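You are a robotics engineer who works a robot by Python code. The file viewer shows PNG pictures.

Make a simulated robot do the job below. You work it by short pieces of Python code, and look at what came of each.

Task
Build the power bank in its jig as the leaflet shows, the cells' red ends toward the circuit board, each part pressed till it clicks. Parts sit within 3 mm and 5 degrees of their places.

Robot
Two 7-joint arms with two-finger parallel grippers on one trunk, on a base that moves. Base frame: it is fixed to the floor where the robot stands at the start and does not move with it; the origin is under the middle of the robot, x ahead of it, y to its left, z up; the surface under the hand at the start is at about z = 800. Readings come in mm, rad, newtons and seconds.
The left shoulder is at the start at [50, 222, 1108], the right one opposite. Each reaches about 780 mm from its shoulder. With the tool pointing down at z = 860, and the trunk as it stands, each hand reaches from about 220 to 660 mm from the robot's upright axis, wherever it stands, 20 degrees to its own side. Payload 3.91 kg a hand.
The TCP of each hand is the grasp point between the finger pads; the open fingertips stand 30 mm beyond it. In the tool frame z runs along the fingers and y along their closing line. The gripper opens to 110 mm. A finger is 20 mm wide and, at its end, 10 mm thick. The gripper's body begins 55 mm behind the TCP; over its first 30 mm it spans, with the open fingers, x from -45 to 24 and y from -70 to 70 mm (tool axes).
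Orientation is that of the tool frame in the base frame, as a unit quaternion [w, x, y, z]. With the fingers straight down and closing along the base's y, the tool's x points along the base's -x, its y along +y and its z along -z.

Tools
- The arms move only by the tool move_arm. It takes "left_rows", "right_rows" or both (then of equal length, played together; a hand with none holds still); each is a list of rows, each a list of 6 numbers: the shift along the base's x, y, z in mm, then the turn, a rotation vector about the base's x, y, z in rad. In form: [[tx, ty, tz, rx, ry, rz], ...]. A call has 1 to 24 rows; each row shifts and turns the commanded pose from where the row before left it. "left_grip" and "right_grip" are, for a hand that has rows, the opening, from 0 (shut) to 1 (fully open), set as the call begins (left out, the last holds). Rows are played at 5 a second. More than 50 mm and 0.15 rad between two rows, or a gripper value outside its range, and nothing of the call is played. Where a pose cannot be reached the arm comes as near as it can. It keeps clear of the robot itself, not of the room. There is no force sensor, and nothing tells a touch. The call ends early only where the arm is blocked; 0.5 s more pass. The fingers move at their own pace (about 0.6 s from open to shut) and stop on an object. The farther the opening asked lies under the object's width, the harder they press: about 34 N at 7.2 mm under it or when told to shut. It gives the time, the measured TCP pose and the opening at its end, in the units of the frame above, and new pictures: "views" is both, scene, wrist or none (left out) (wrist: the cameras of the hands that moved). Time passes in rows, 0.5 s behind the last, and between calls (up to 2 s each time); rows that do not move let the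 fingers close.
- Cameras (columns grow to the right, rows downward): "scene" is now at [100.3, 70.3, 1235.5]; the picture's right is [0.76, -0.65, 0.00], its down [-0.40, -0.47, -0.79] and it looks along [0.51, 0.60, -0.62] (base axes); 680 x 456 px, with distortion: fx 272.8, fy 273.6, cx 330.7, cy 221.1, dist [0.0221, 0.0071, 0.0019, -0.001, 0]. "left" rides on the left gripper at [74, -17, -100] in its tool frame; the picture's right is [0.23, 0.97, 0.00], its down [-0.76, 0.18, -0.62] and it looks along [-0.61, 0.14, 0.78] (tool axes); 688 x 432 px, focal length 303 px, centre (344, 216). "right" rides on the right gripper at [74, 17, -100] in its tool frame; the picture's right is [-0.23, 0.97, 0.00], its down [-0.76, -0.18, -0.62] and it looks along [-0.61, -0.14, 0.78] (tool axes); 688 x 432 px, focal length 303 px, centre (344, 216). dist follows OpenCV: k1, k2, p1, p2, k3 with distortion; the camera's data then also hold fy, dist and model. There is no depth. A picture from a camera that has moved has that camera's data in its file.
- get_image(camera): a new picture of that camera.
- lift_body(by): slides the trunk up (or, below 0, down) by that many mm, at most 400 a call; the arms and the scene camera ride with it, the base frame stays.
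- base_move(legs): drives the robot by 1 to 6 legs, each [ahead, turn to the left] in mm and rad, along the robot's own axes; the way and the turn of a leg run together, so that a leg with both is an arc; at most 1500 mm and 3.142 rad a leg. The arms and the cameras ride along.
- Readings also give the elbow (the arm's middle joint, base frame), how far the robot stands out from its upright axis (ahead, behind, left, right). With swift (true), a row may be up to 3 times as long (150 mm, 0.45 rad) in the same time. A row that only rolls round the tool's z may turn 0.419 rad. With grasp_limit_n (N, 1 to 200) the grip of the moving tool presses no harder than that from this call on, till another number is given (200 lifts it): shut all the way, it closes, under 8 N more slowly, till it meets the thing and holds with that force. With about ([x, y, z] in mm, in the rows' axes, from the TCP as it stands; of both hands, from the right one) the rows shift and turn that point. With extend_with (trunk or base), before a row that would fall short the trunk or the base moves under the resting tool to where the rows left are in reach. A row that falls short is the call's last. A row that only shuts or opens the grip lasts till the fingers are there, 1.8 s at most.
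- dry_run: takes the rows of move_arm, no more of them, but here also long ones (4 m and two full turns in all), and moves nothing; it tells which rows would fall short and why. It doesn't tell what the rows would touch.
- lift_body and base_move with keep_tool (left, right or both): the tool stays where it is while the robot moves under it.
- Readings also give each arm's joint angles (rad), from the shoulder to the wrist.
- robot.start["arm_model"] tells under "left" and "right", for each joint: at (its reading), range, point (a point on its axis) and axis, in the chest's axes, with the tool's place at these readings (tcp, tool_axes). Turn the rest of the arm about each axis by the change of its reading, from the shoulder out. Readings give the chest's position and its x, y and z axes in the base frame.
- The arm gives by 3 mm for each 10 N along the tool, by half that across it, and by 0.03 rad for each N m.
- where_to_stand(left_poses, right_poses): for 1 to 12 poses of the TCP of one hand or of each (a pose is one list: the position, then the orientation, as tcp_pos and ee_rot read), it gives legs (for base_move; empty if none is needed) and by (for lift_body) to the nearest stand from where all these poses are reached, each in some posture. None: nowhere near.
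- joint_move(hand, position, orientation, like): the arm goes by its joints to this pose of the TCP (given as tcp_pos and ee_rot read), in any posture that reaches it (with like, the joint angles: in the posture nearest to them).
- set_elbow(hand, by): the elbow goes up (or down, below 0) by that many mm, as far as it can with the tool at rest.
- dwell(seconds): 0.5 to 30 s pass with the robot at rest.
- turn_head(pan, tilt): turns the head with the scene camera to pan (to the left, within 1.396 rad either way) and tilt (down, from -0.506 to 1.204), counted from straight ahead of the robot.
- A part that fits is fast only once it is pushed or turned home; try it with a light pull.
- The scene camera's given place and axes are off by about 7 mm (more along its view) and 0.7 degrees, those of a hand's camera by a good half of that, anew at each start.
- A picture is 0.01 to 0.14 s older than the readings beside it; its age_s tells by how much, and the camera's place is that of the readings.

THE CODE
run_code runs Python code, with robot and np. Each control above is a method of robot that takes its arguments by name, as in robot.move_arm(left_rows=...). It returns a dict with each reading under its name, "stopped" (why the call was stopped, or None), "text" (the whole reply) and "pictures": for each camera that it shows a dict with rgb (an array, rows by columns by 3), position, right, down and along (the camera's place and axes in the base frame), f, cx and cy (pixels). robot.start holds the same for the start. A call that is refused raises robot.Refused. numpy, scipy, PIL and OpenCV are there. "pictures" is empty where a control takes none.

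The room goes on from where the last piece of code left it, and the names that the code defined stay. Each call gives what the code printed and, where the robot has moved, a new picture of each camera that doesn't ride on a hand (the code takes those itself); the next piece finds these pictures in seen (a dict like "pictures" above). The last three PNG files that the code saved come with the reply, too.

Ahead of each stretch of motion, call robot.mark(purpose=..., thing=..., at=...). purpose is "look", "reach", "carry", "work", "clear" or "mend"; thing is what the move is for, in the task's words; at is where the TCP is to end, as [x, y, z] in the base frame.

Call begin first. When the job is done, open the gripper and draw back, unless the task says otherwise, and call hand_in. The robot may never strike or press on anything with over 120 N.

Request:
begin()

```text
The code runs in /workdir/runs/start0.
time_s: 0.0
left_tcp_pos: [316.7, 328.6, 1059.7]
left_ee_rot: [-0.001, 0.0, 1.0, 0.0]
left_grip_width: 110.1
left_joint angles: [-0.063, 2.007, 0.365, 2.129, 2.091, -1.571, 0.653]
left_elbow: [76.0, 488.0, 1238.7]
right_tcp_pos: [399.9, 55.8, 1096.2]
right_ee_rot: [-0.001, 0.0, 1.0, 0.0]
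right_grip_width: 110.0
right_joint angles: [1.969, 0.049, -1.473, 1.361, -1.201, 1.758, -1.775]
right_elbow: [325.4, -217.7, 1224.1]
trunk travel left (down, up): [-350.0, 132.0]
robot x, y, heading: [-0.1, -0.5, -0.002]
stands out: [444.0, 293.0, 563.0, 293.0]
chest position: [0.2, 0.6, 1107.9]
chest axes: [[1.0, 0.0, 0.0], [0.0, 1.0, 0.0], [0.0, 0.0, 1.0]]
head pan, tilt: [0.86, 0.667]
at 0 s; pictures: scene
```

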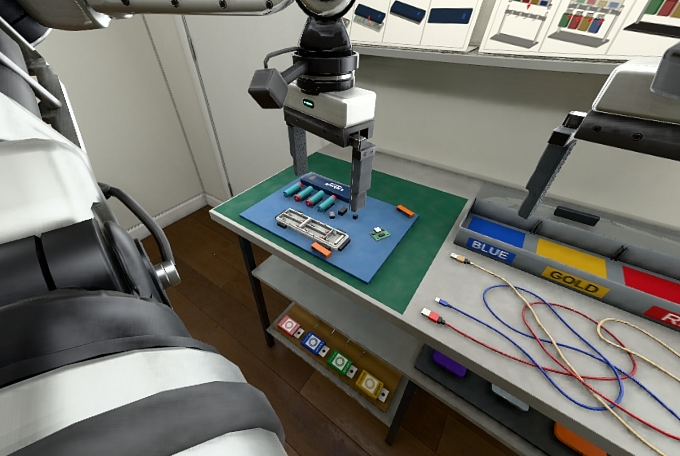

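```python
from PIL import Image
import cv2
print(robot.start.keys())
print(robot.start['arm_model'])
def save(p,name,scale=1,crop=None):
    im=Image.fromarray(p['rgb'])
    if crop: im=im.crop(crop)
    if scale!=1: im=im.resize((int(im.width*scale),int(im.height*scale)),Image.LANCZOS)
    im.save(name)
P0={}
for c in ['scene','left','right']:
    r=robot.get_image(camera=c)
    P0[c]=r['pictures'][c]
    print({k:v for k,v in P0[c].items() if k!='rgb'})
    save(P0[c],c+'0.png',2)
```

```text
dict_keys(['stopped', 'text', 'time_s', 'left_tcp_pos', 'left_ee_rot', 'left_grip_width', 'left_joint angles', 'left_elbow', 'right_tcp_pos', 'right_ee_rot', 'right_grip_width', 'right_joint angles', 'right_elbow', 'trunk travel left (down, up)', 'robot x, y, heading', 'stands out', 'chest position', 'chest axes', 'head pan, tilt', 'pictures', 'arm_model'])
{'left': {'at': [-0.06231, 2.00678, 0.36408, 2.12913, 2.09125, -1.57132, 0.65328], 'range': [[-1.15192, 2.96706], [-0.40143, 2.56563], [-2.56563, 2.56563], [0.03491, 2.51327], [-2.86234, 2.86234], [-2.00713, 2.00713], [-3.00197, 3.00197]], 'point': [[50.0, 157.8, 0.0], [50.0, 222.2, 0.0], [52.3, 303.2, 37.6], [76.9, 489.0, 130.7], [160.6, 446.8, 140.7], [316.1, 327.7, 140.8], [316.1, 327.7, 85.8]], 'axis': [[0.0, -1.0, 0.0], [0.9981, 0.0, -0.0623], [-0.0263, -0.9065, -0.4215], [0.3026, 0.3946, -0.8676], [-0.7941, 0.6077, -0.0006], [-0.6077, -0.7941, 0.0], [0.0, 0.0, 1.0]], 'slides': [False, False, False, False, False, False, False], 'tcp': [316.1, 327.7, -49.2], 'tool_axes': [[-1.0, 0.0, 0.0], [0.0, 1.0, 0.0], [0.0, 0.0, -1.0]]}, 'right': {'at': [1.96821, 0.04939, -1.47376, 1.36205, -1.20026, 1.7572, -1.77448], 'range': [[-1.15192, 2.96706], [-0.40143, 2.56563], [-2.56563, 2.56563], [0.03491, 2.51327], [-2.86234, 2.86234], [-2.00713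, 2.00713], [-3.00197, 3.00197]], 'point': [[50.0, -157.8, 0.0], [50.0, -222.2, 0.0], [132.2, -226.6, 34.5], [324.2, -217.0, 117.2], [360.5, -133.4, 141.5], [399.4, 55.0, 177.9], [399.4, 55.1, 122.9]], 'axis': [[0.0, -1.0, 0.0], [0.387, 0.0, -0.9221], [0.921, -0.0493, 0.3865], [-0.3896, -0.0968, 0.9159], [0.1984, 0.9623, 0.1861], [-0.9794, 0.2019, 0.0002], [0.0, 0.0008, -1.0]], 'slides': [False, False, False, False, False, False, False], 'tcp': [399.4, 55.2, -12.1], 'tool_axes': [[-1.0, -0.0004, 0.0], [-0.0004, 1.0, 0.0008], [0.0, 0.0008, -1.0]]}}
{'position': array([ 100.3,   70.3, 1235.5]), 'right': array([ 0.7587, -0.6515,  0.    ]), 'down': array([-0.4028, -0.4691, -0.7859]), 'along': array([ 0.512 ,  0.5963, -0.6183]), 'f': 272.8, 'cx': 330.7, 'cy': 221.1, 'fy': 273.6, 'dist': array([ 0.0221,  0.0071,  0.0019, -0.001 ,  0.    ]), 'model': 'radial', 'age_s': 0.037}
{'position': array([ 242.8,  311.4, 1158.4]), 'right': array([-0.2266,  0.9739, -0.0013]), 'down': array([0.7612, 0.1779, 0.6236]), 'along': array([ 0.6076,  0.1403, -0.7818]), 'f': 302.7, 'cx': 344.0, 'cy': 216.0, 'age_s': 0.026}
{'position': array([ 325.3,   72.1, 1196.6]), 'right': array([ 2.268e-01,  9.739e-01, -5.000e-04]), 'down': array([ 0.7617, -0.1771,  0.6234]), 'along': array([ 0.607 , -0.1418, -0.782 ]), 'f': 302.7, 'cx': 344.0, 'cy': 216.0, 'age_s': 0.022}
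at 0 s; pictures: scene0.png, left0.png, right0.png
```

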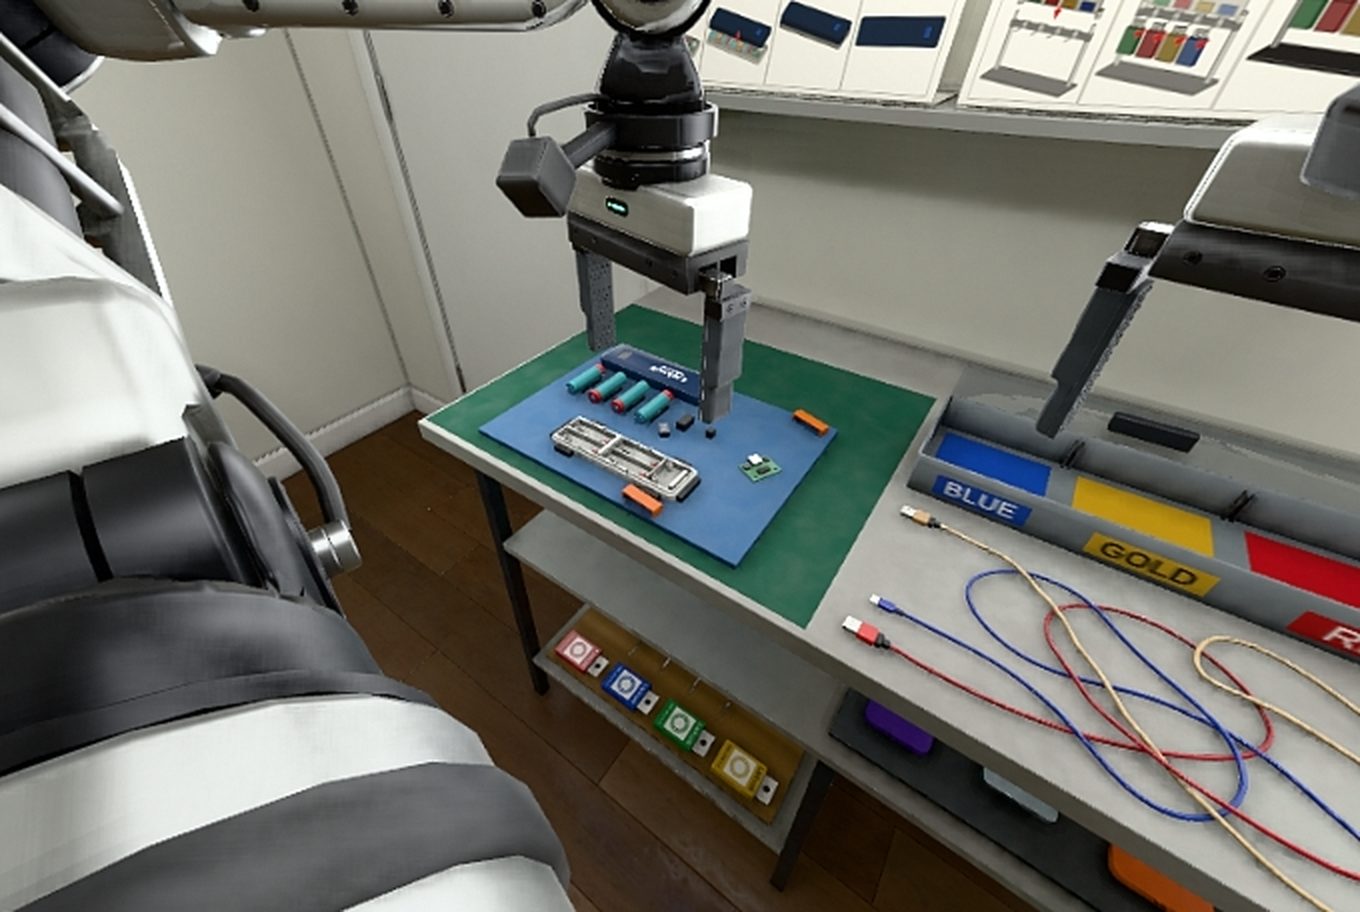

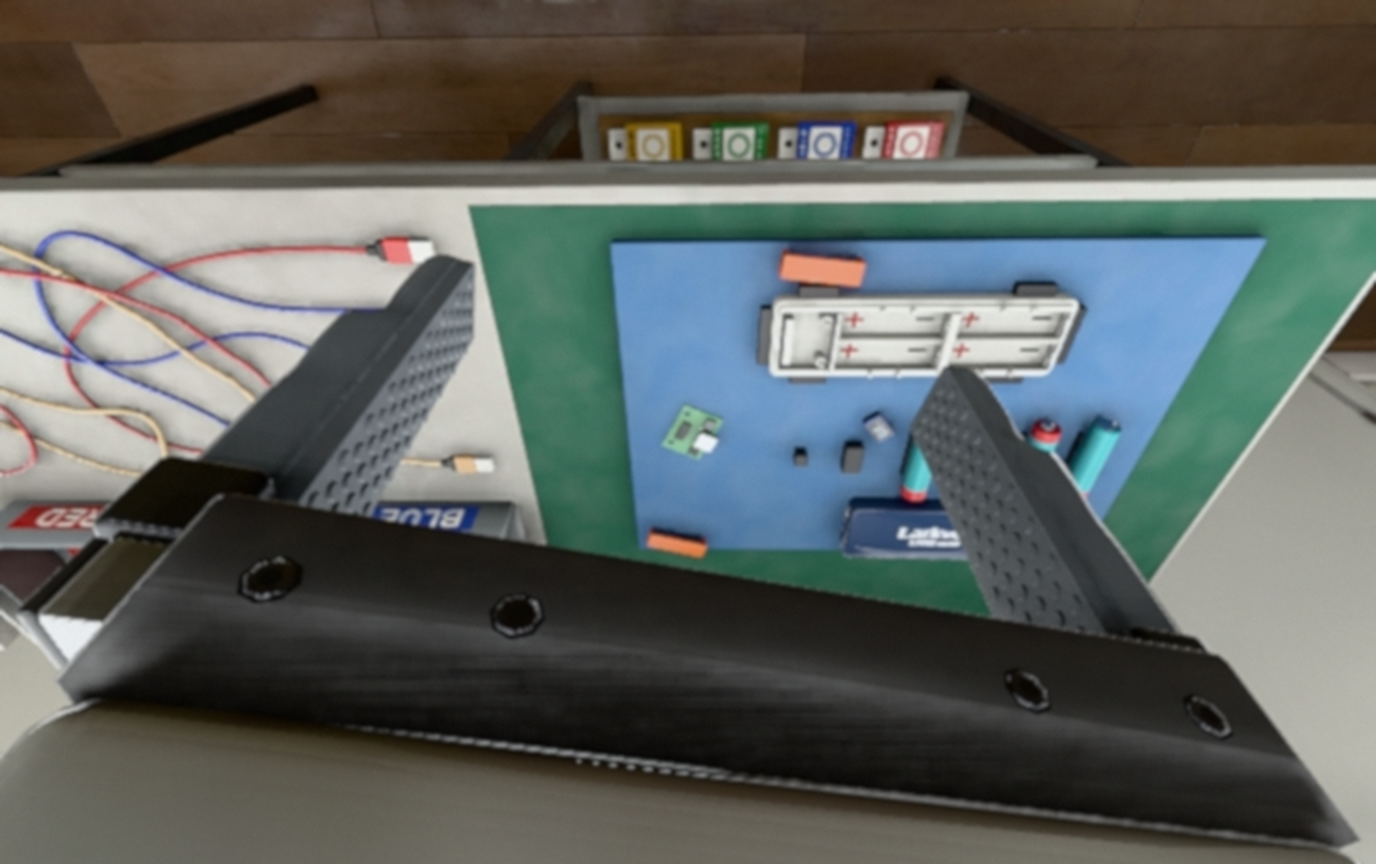

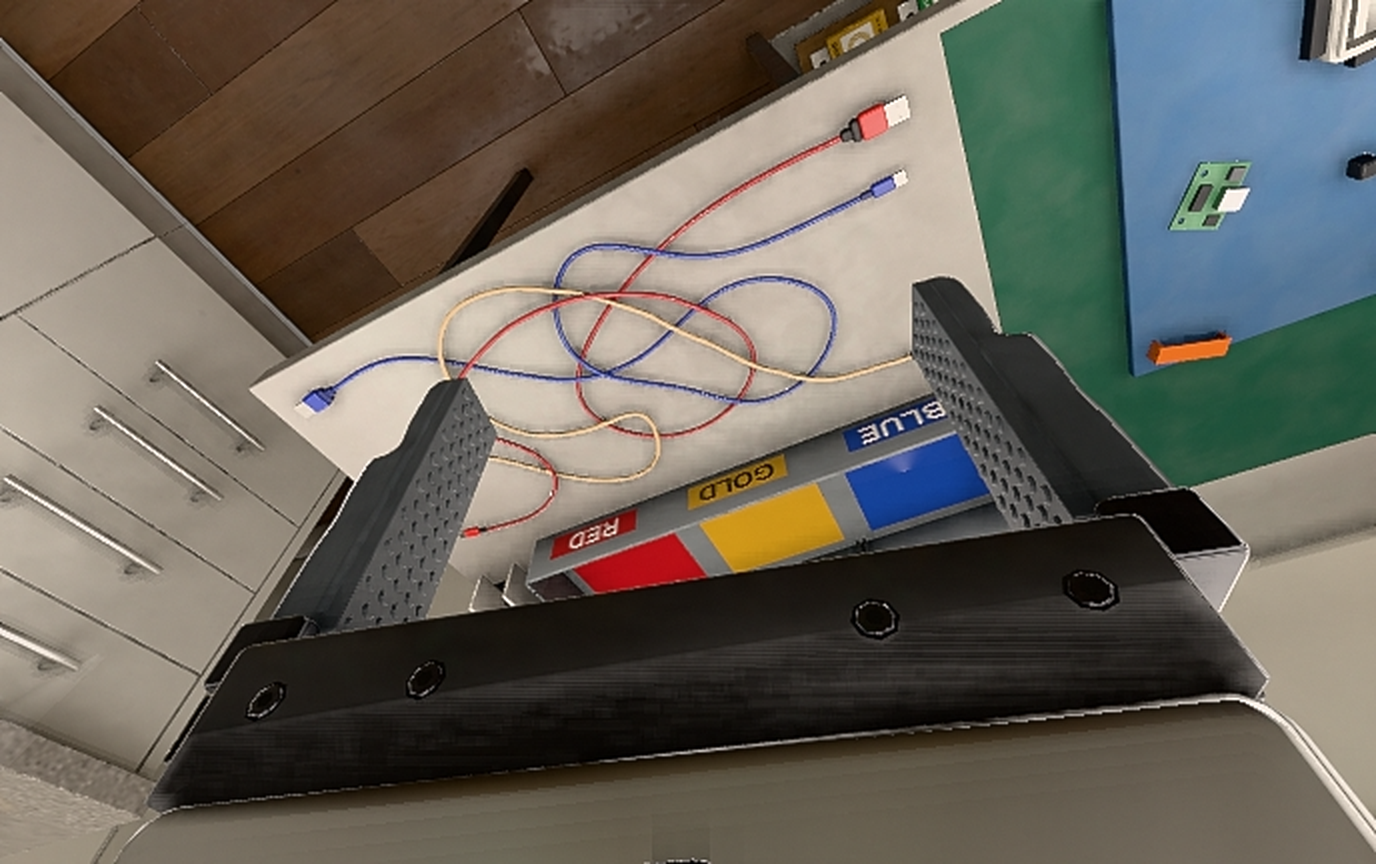

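```python
robot.mark(purpose="look", thing="leaflet", at=[316.7,328.6,1059.7])
r=robot.turn_head(pan=0.80,tilt=0.15)
print(r['text'])
p=r['pictures']['scene']
PL=p
print({k:v for k,v in p.items() if k!='rgb'})
save(p,'leaf.png',2)
```

```text
time_s: 1.3
left_tcp_pos: [316.7, 328.6, 1059.7]
left_ee_rot: [-0.001, 0.0, 1.0, 0.0]
left_grip_width: 110.1
left_joint angles: [-0.063, 2.007, 0.365, 2.129, 2.091, -1.571, 0.653]
left_elbow: [76.0, 488.0, 1238.7]
right_tcp_pos: [399.8, 55.8, 1096.2]
right_ee_rot: [-0.001, 0.0, 1.0, 0.0]
right_grip_width: 110.0
right_joint angles: [1.969, 0.049, -1.473, 1.361, -1.201, 1.758, -1.775]
right_elbow: [325.4, -217.7, 1224.1]
trunk travel left (down, up): [-350.0, 132.0]
robot x, y, heading: [-0.1, -0.5, -0.002]
stands out: [444.0, 293.0, 563.0, 293.0]
chest position: [0.2, 0.6, 1107.9]
chest axes: [[1.0, 0.0, 0.0], [0.0, 1.0, 0.0], [0.0, 0.0, 1.0]]
head pan, tilt: [0.801, 0.152]
{'position': array([ 110.2,   72.3, 1286.4]), 'right': array([ 0.7176, -0.6964,  0.    ]), 'down': array([-0.1051, -0.1083, -0.9885]), 'along': array([ 0.6884,  0.7094, -0.1509]), 'f': 272.8, 'cx': 330.7, 'cy': 221.1, 'fy': 273.6, 'dist': array([ 0.0221,  0.0071,  0.0019, -0.001 ,  0.    ]), 'model': 'radial', 'age_s': 0.045}
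at 1 s; pictures: scene, leaf.png
```

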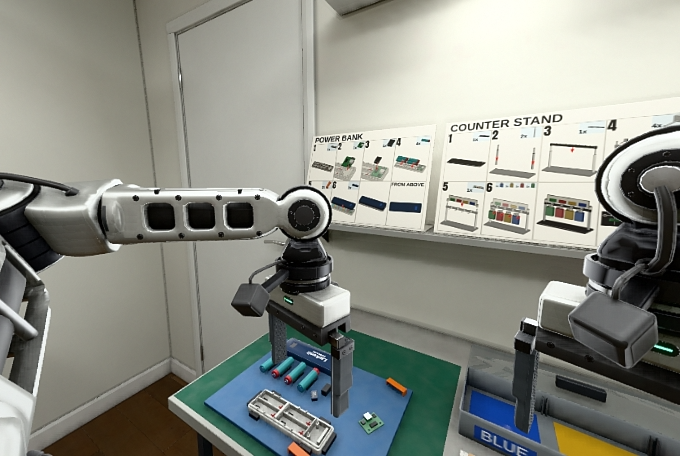

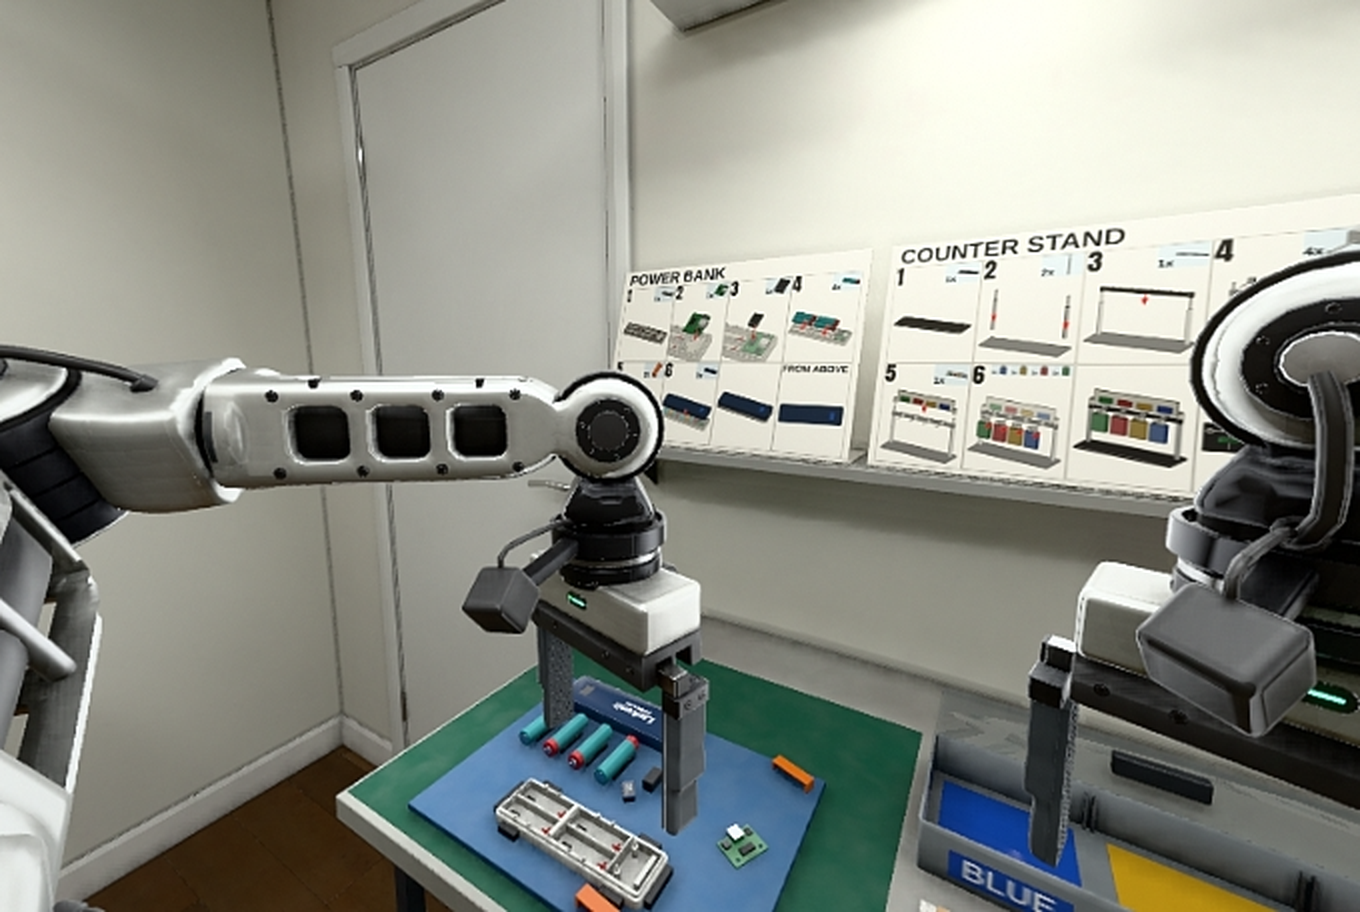

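```python
ims=[robot.get_image(camera='scene')['pictures']['scene']['rgb'].astype(float) for i in range(6)]
print([np.abs(i-ims[0]).mean() for i in ims])
m=np.mean(ims,0).astype(np.uint8)
save({'rgb':m},'leafz.png',9,(300,118,445,240))
save(P0['left'],'leftz.png',5,(300,110,600,290))
save(P0['scene'],'scenez.png',6,(235,160,425,290))
```

```text
[np.float64(0.0), np.float64(0.8021166580667355), np.float64(0.8023725060199518), np.float64(0.8014179136566908), np.float64(0.8014179136566908), np.float64(0.8020080839353285)]
at 1 s; pictures: leafz.png, leftz.png, scenez.png
```

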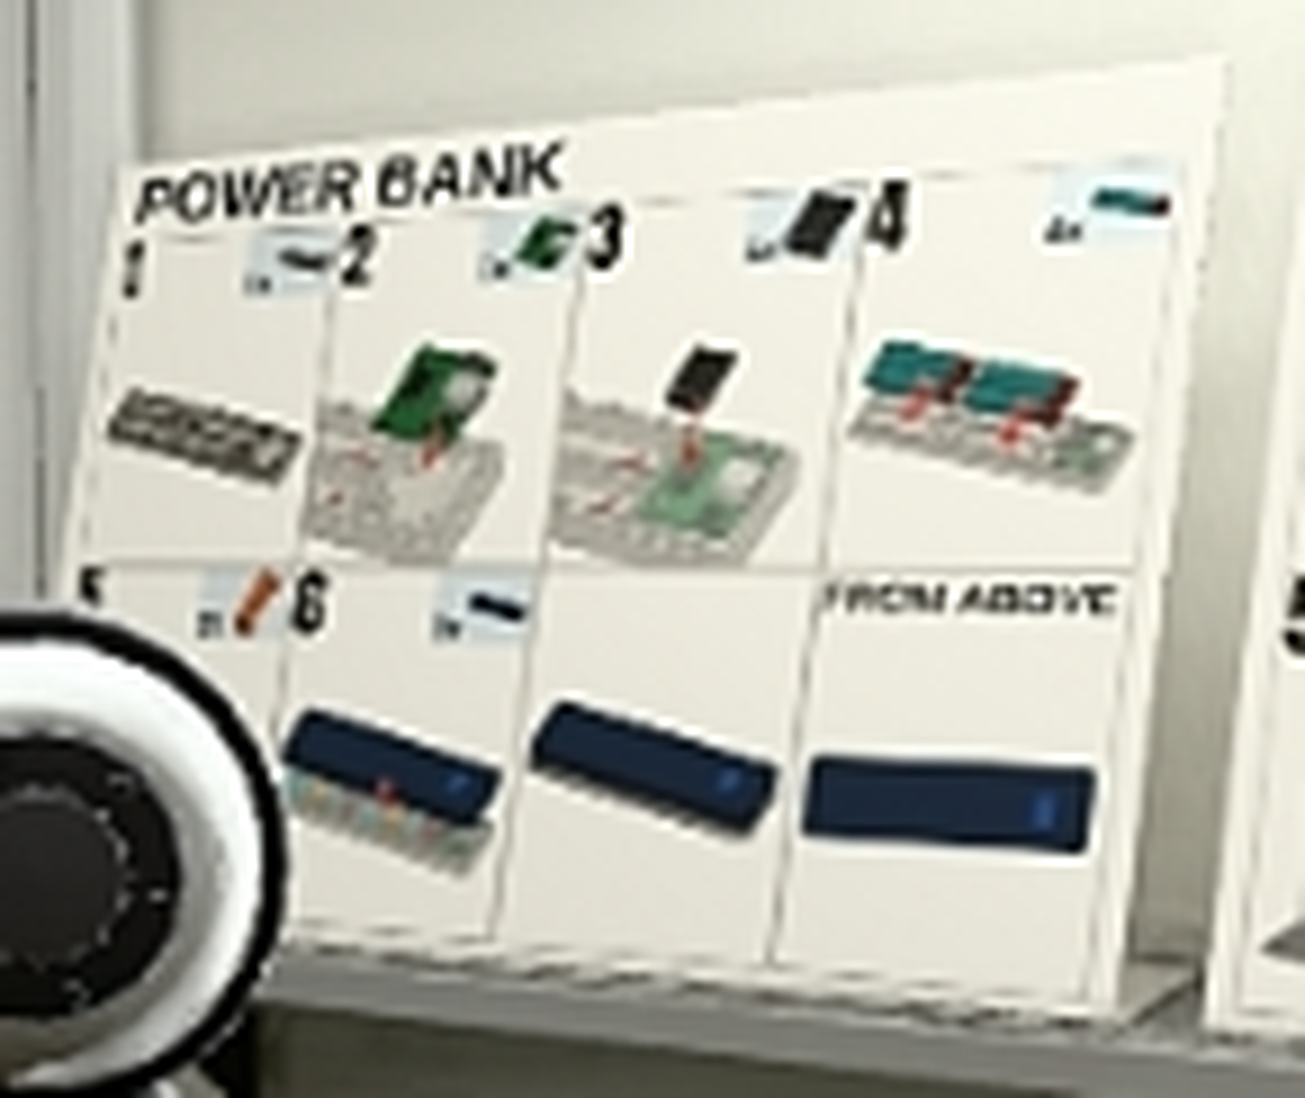

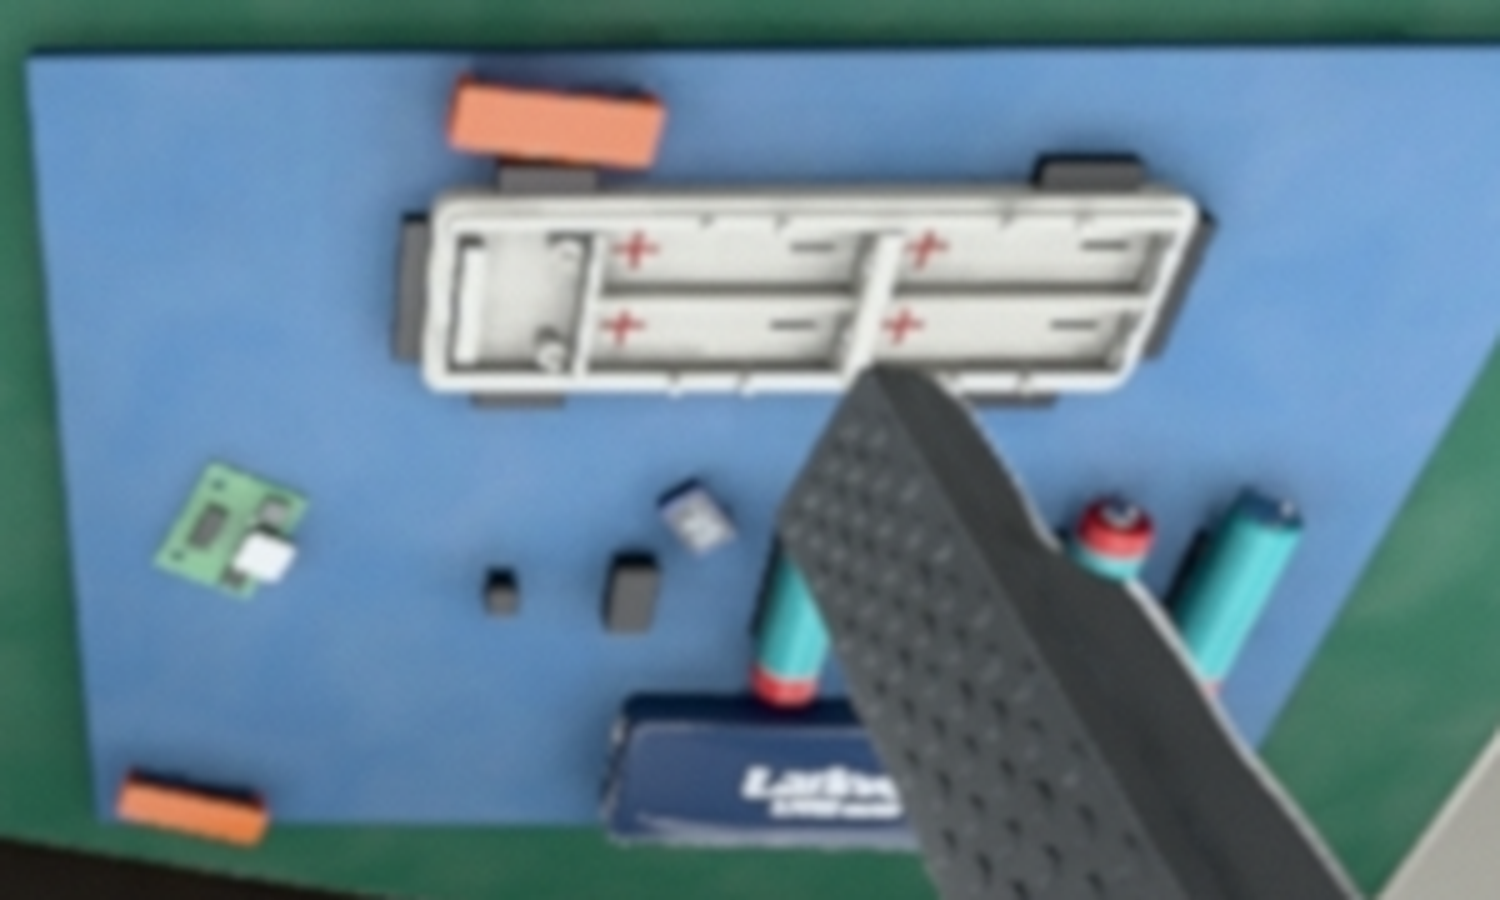

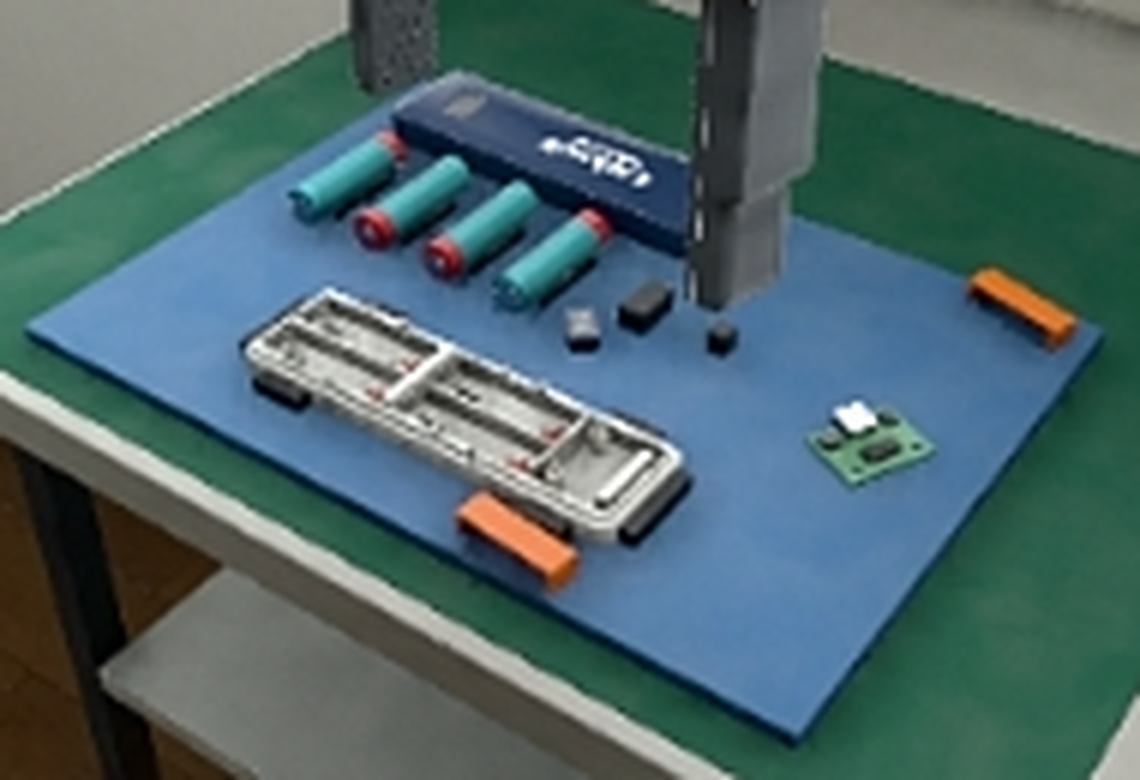

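```python
from scipy.spatial.transform import Rotation as Rot
from scipy.optimize import least_squares
from PIL import ImageDraw
def Kd(p):
    K=np.array([[p['f'],0,p['cx']],[0,p.get('fy',p['f']),p['cy']],[0,0,1.]])
    d=np.array(p.get('dist',np.zeros(5)),float)
    return K,d
def Rc(p): return np.array([p['right'],p['down'],p['along']],float)
def ray(p,u,v):
    K,d=Kd(p)
    x=cv2.undistortPoints(np.array([[[u,v]]],float),K,d)[0,0]
    w=Rc(p).T@np.array([x[0],x[1],1.]); return w/np.linalg.norm(w)
def bp(p,u,v,z):
    w=ray(p,u,v); o=np.array(p['position'],float); return o+w*(z-o[2])/w[2]
def proj(p,X):
    X=np.atleast_2d(np.array(X,float)); K,d=Kd(p)
    c=(X-np.array(p['position']))@Rc(p).T
    x=c[:,0]/c[:,2]; y=c[:,1]/c[:,2]; r2=x*x+y*y
    k=1+d[0]*r2+d[1]*r2**2+d[4]*r2**3
    xd=x*k+2*d[2]*x*y+d[3]*(r2+2*x*x); yd=y*k+d[2]*(r2+2*y*y)+2*d[3]*x*y
    return np.stack([K[0,0]*xd+K[0,2],K[1,1]*yd+K[1,2]],1)
def tri(obs):
    A=np.zeros((3,3));b=np.zeros(3)
    for p,u,v in obs:
        w=ray(p,u,v);M=np.eye(3)-np.outer(w,w);A+=M;b+=M@np.array(p['position'])
    X=np.linalg.solve(A,b)
    return X,[np.round(proj(p,X)[0]-[u,v],2) for p,u,v in obs]
def ortho(p,z,x0,x1,y0,y1,s=3,name=None,grid=20):
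    # picture: up = +x, left = +y
    xs=x1-(np.arange(int((x1-x0)*s))+.5)/s; ys=y1-(np.arange(int((y1-y0)*s))+.5)/s
    Y,X=np.meshgrid(ys,xs)
    uv=proj(p,np.stack([X.ravel(),Y.ravel(),np.full(X.size,z)],1)).astype(np.float32)
    o=cv2.remap(p['rgb'],uv[:,0].reshape(X.shape),uv[:,1].reshape(X.shape),cv2.INTER_CUBIC)
    im=Image.fromarray(o)
    if grid:
        d=ImageDraw.Draw(im)
        for x in np.arange(np.ceil(x0/grid)*grid,x1,grid):
            d.text((2,(x1-x)*s-5),'%d'%x,fill=(255,255,0))
            for y in np.arange(np.ceil(y0/grid)*grid,y1,grid):
                a,b=(y1-y)*s,(x1-x)*s
                d.line([a-3,b,a+3,b],fill=(255,255,0));d.line([a,b-3,a,b+3],fill=(255,255,0))
        for y in np.arange(np.ceil(y0/grid)*grid,y1,grid): d.text(((y1-y)*s-8,2),'%d'%y,fill=(255,255,0))
    if name: im.save(name)
    return im
L=P0['left'];S=P0['scene'];Rr=P0['right']
def lz(a,b): return (300+a/5-.5,110+b/5-.5)
def sz(a,b): return (235+a/6-.5,160+b/6-.5)
print('mat front right',tri([(L,*lz(28,60)),(S,*sz(797,733))]))
print('mat back right',tri([(L,*lz(100,825)),(S,*sz(1103,330)),(Rr,1135/2,376/2)]))
print('mat front left',tri([(L,1265/2,239/2),(S,*sz(25,328))]))
print('usb',tri([(L,*lz(265,558)),(S,*sz(853,413)),(Rr,1235/2-.5,198/2-.5),(PL,736/2-.5,830/2-.5)]))
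print('cube',tri([(L,*lz(502,598)),(S,*sz(722,331))]))
print('green corner',tri([(L,471/2,207/2),(S,806/2,627/2),(Rr,941/2,34/2)]))
ortho(L,810,240,600,220,680,3,'oL.png');ortho(S,810,240,600,220,680,3,'oS.png')
```

```text
mat front right (array([392.01396373, 296.14835802, 794.55350434]), [array([-0.21,  0.34]), array([-0.22,  0.09])])
mat back right (array([669.69632149, 364.25861231, 789.61308242]), [array([ 0.08, -1.58]), array([0.84, 0.44]), array([2.55, 1.13])])
mat front left (array([300.14327655, 693.06818877, 786.46948381]), [array([-1.74,  0.39]), array([-0.56, -0.22])])
usb (array([528.45749785, 390.61960543, 796.82561963]), [array([-0.15, -1.18]), array([0.55, 1.63]), array([3.14, 0.62]), array([ 0.04, -1.5 ])])
cube (array([522.91792663, 464.87017569, 804.97435843]), [array([ 0.01, -0.08]), array([ 0.02, -0.03])])
green corner (array([396.26447553, 207.4009815 , 779.15473981]), [array([-0.89,  1.  ]), array([-0.42,  1.12]), array([1.44, 0.15])])
at 1 s; pictures: oL.png, oS.png
```

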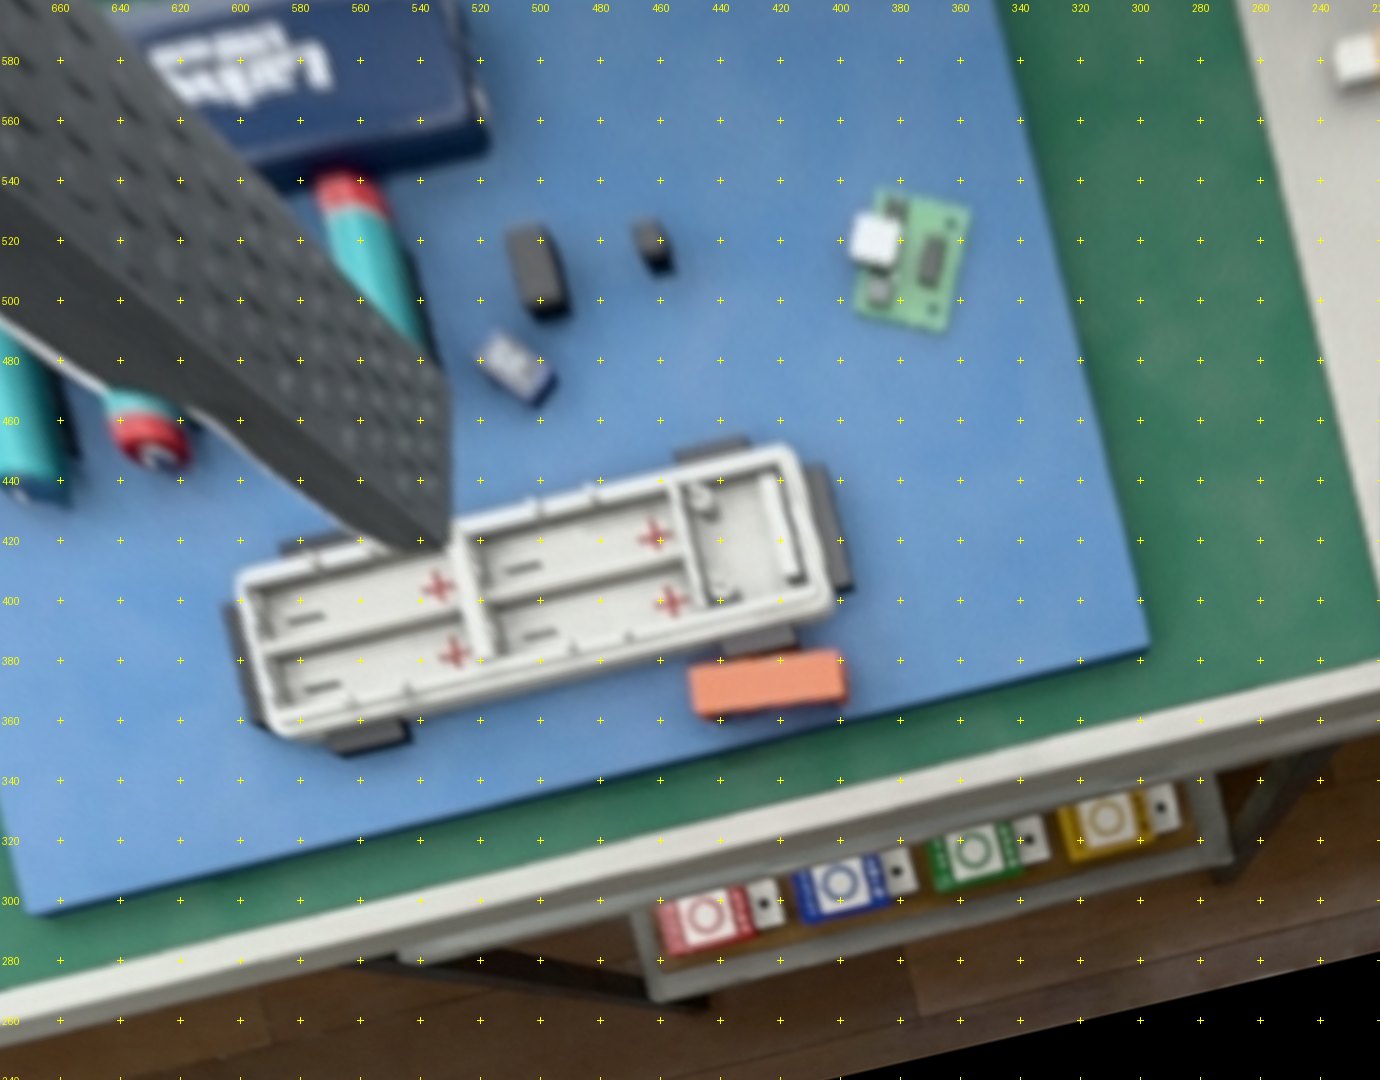

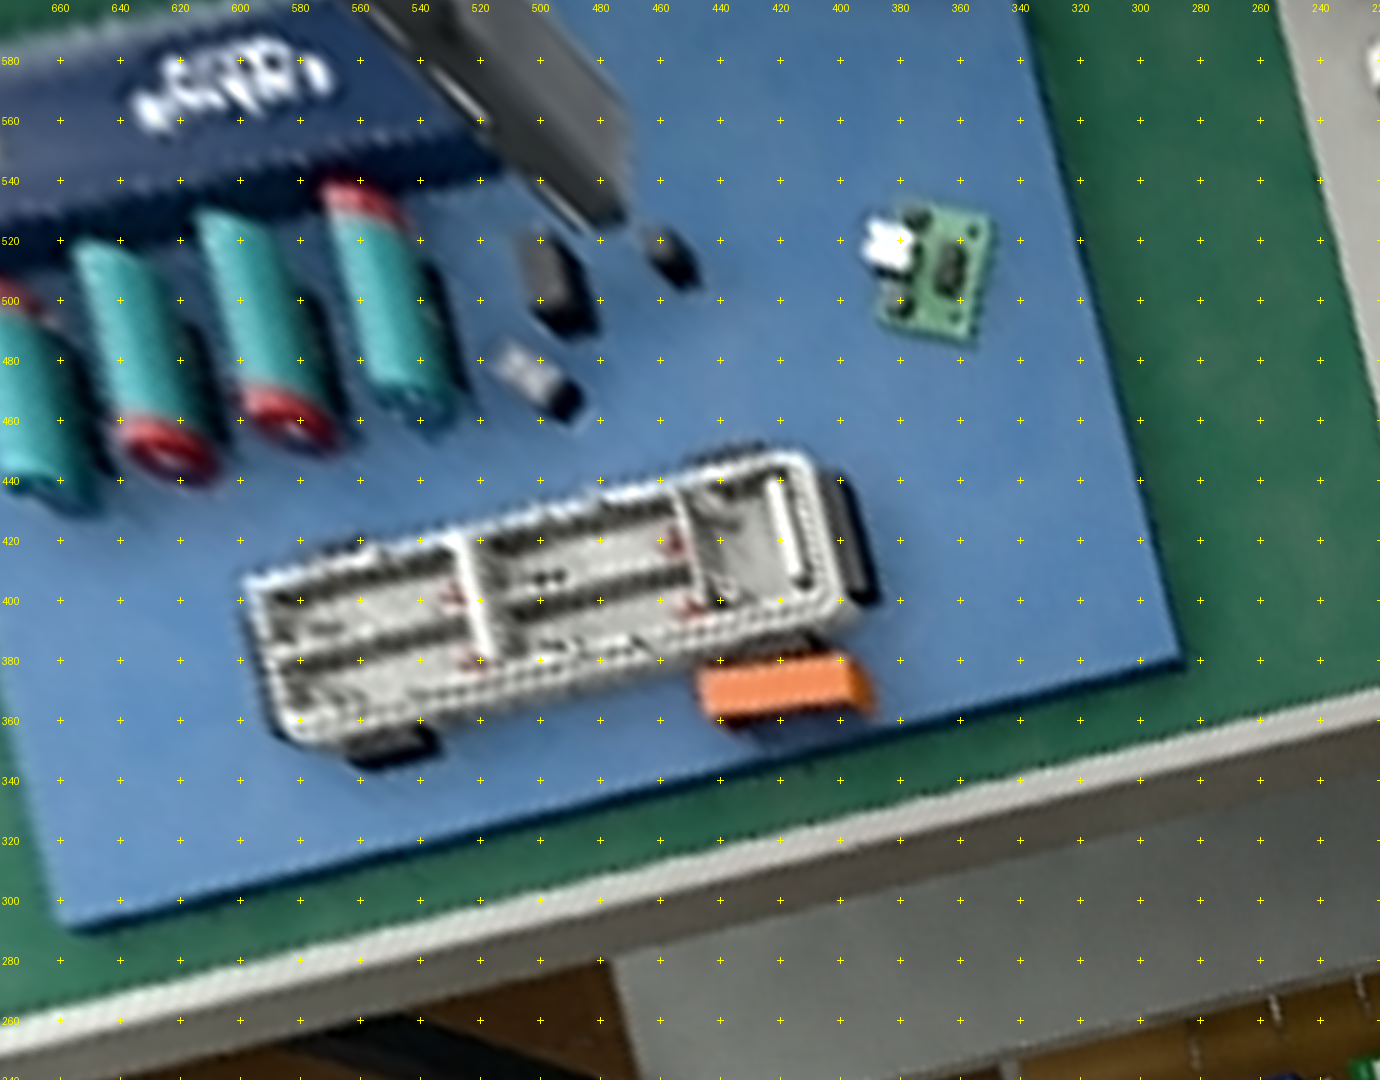

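```python
th=np.radians(13.3); U=np.array([np.cos(th),np.sin(th),0]); V=np.array([-np.sin(th),np.cos(th),0])
def uv(X): return np.round([X@U,X@V,X[2]],1)
print('room corner',uv(bp(S,205,207,0)), 'left wall foot',uv(bp(S,140,238,0)))
print('table corner',uv(bp(S,209.5,211,790)),uv(bp(S,403,313,790)))
print('leg feet',uv(bp(S,270,347,0)),uv(bp(S,389,445,0)))
print('leg feet L',uv(bp(L,470,41,0)),uv(bp(L,291,43,0)),uv(bp(L,156,46,0)))
print('low shelf corner',uv(tri([(L,483,46),(S,267,330)])[0]))
print('mid shelf corner',uv(tri([(L,548,79),(S,251.5,273)])[0]))
print('leaflet corner br',uv(tri([(PL,424,231),(S,468,51)])[0]))
for n,(a,b,z) in dict(lidL=(312,172,815),strap=(405.5,210.5,812),c1=(293,189,812),c4=(327,203,812),pcb=(380,234,800),jig=(312,228,808),bin=(454,241,790)).items(): print(n,uv(bp(S,a,b,z)),bp(S,a,b,z).round())
def qdown(yaw):
    R=Rot.from_euler('z',yaw)*Rot.from_quat([0,1,0,0])
    x,y,z,w=R.as_quat(); return [w,x,y,z]
poses=[[403,500,835]+qdown(th+np.pi/2),[403,500,835]+qdown(th-np.pi/2),[655,385,830]+qdown(th),[570,620,830]+qdown(th+np.pi/2),[470,680,830]+qdown(th),[372,425,830]+qdown(th)]
print(robot.where_to_stand(left_poses=poses))
print(robot.where_to_stand(right_poses=poses))
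```

```text
room corner [ 951.6 1866.5    0. ] left wall foot [ 485.  1897.9    0. ]
table corner [411.8 675.4 790. ] [429.3 109.9 790. ]
leg feet [465.3 646.1   0. ] [469.4  46.9   0. ]
leg feet L [483.4 666.9   0. ] [487.3  66.8   0. ] [ 494.7 -390.9    0. ]
low shelf corner [488.4 681.1  75.2]
mid shelf corner [489.1 686.5 456.6]
leaflet corner br [ 816.7  208.6 1158.7]
lidL [717.2 559.2 815. ] [569. 709. 815.]
strap [701.8 229.2 812. ] [630. 384. 812.]
c1 [607.1 541.9 812. ] [466. 667. 812.]
c4 [607.8 417.4 812. ] [495. 546. 812.]
pcb [591.1 244.3 800. ] [519. 374. 800.]
jig [504.  386.2 808. ] [402. 492. 808.]
bin [684.4  93.  790. ] [645. 248. 790.]
{'stopped': None, 'text': 'legs: [[0.0, 1.107], [167.7, 0.0], [0.0, -1.368]]\nby: 0.0', 'legs': [[0.0, 1.107], [167.7, 0.0], [0.0, -1.368]], 'by': 0.0, 'pictures': {}}
{'stopped': None, 'text': 'legs: [[0.0, 1.326], [309.2, 0.0], [0.0, -0.279]]\nby: 0.0', 'legs': [[0.0, 1.326], [309.2, 0.0], [0.0, -0.279]], 'by': 0.0, 'pictures': {}}
at 1 s; pictures: scene
```

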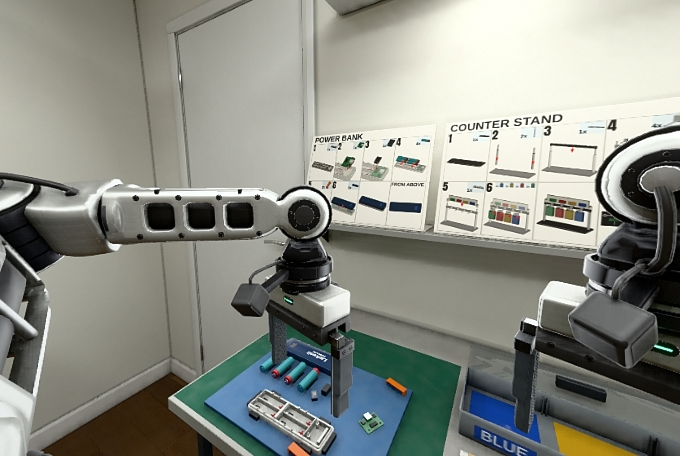

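```python
robot.mark(purpose="reach", thing="circuit board", at=[415,467,1060])
r=robot.base_move(legs=[[0,1.438],[225,0],[0,-1.677]])
print(r['text'])
r=robot.turn_head(pan=0.80,tilt=0.47)
print(r['text'])
S1=r['pictures']['scene']
L1=robot.get_image(camera='left')['pictures']['left']
R1=robot.get_image(camera='right')['pictures']['right']
st1=r
save(S1,'s.png',2);save(L1,'l.png',2);save(R1,'r.png',2)
```

```text
time_s: 10.7
left_tcp_pos: [418.2, 461.4, 1058.7]
left_ee_rot: [0.0, 0.124, 0.992, 0.0]
left_grip_width: 110.1
left_joint angles: [-0.059, 2.005, 0.363, 2.131, 2.091, -1.573, 0.653]
left_elbow: [226.4, 678.5, 1238.0]
right_tcp_pos: [432.9, 176.6, 1097.3]
right_ee_rot: [-0.001, 0.125, 0.992, 0.001]
right_grip_width: 110.0
right_joint angles: [1.967, 0.051, -1.473, 1.361, -1.201, 1.758, -1.775]
right_elbow: [293.4, -68.1, 1227.0]
trunk travel left (down, up): [-350.0, 132.0]
robot x, y, heading: [28.9, 223.2, -0.251]
stands out: [445.0, 293.0, 563.0, 293.0]
chest position: [31.2, 222.4, 1108.5]
chest axes: [[0.969, -0.247, 0.0], [0.247, 0.969, -0.0001], [0.0, 0.0001, 1.0]]
head pan, tilt: [0.801, 0.152]
time_s: 11.9
left_tcp_pos: [418.3, 461.1, 1058.7]
left_ee_rot: [0.0, 0.124, 0.992, 0.0]
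left_grip_width: 110.1
left_joint angles: [-0.059, 2.005, 0.363, 2.129, 2.091, -1.573, 0.653]
left_elbow: [226.4, 678.5, 1238.0]
right_tcp_pos: [432.9, 176.5, 1097.3]
right_ee_rot: [-0.001, 0.125, 0.992, 0.0]
right_grip_width: 110.0
right_joint angles: [1.967, 0.051, -1.473, 1.361, -1.201, 1.758, -1.775]
right_elbow: [293.4, -68.1, 1227.0]
trunk travel left (down, up): [-350.0, 132.0]
robot x, y, heading: [28.9, 223.2, -0.251]
stands out: [445.0, 293.0, 563.0, 293.0]
chest position: [31.2, 222.3, 1108.5]
chest axes: [[0.969, -0.2472, 0.0], [0.2472, 0.969, 0.0], [0.0, 0.0, 1.0]]
head pan, tilt: [0.801, 0.471]
at 12 s; pictures: scene, s.png, l.png, r.png
```

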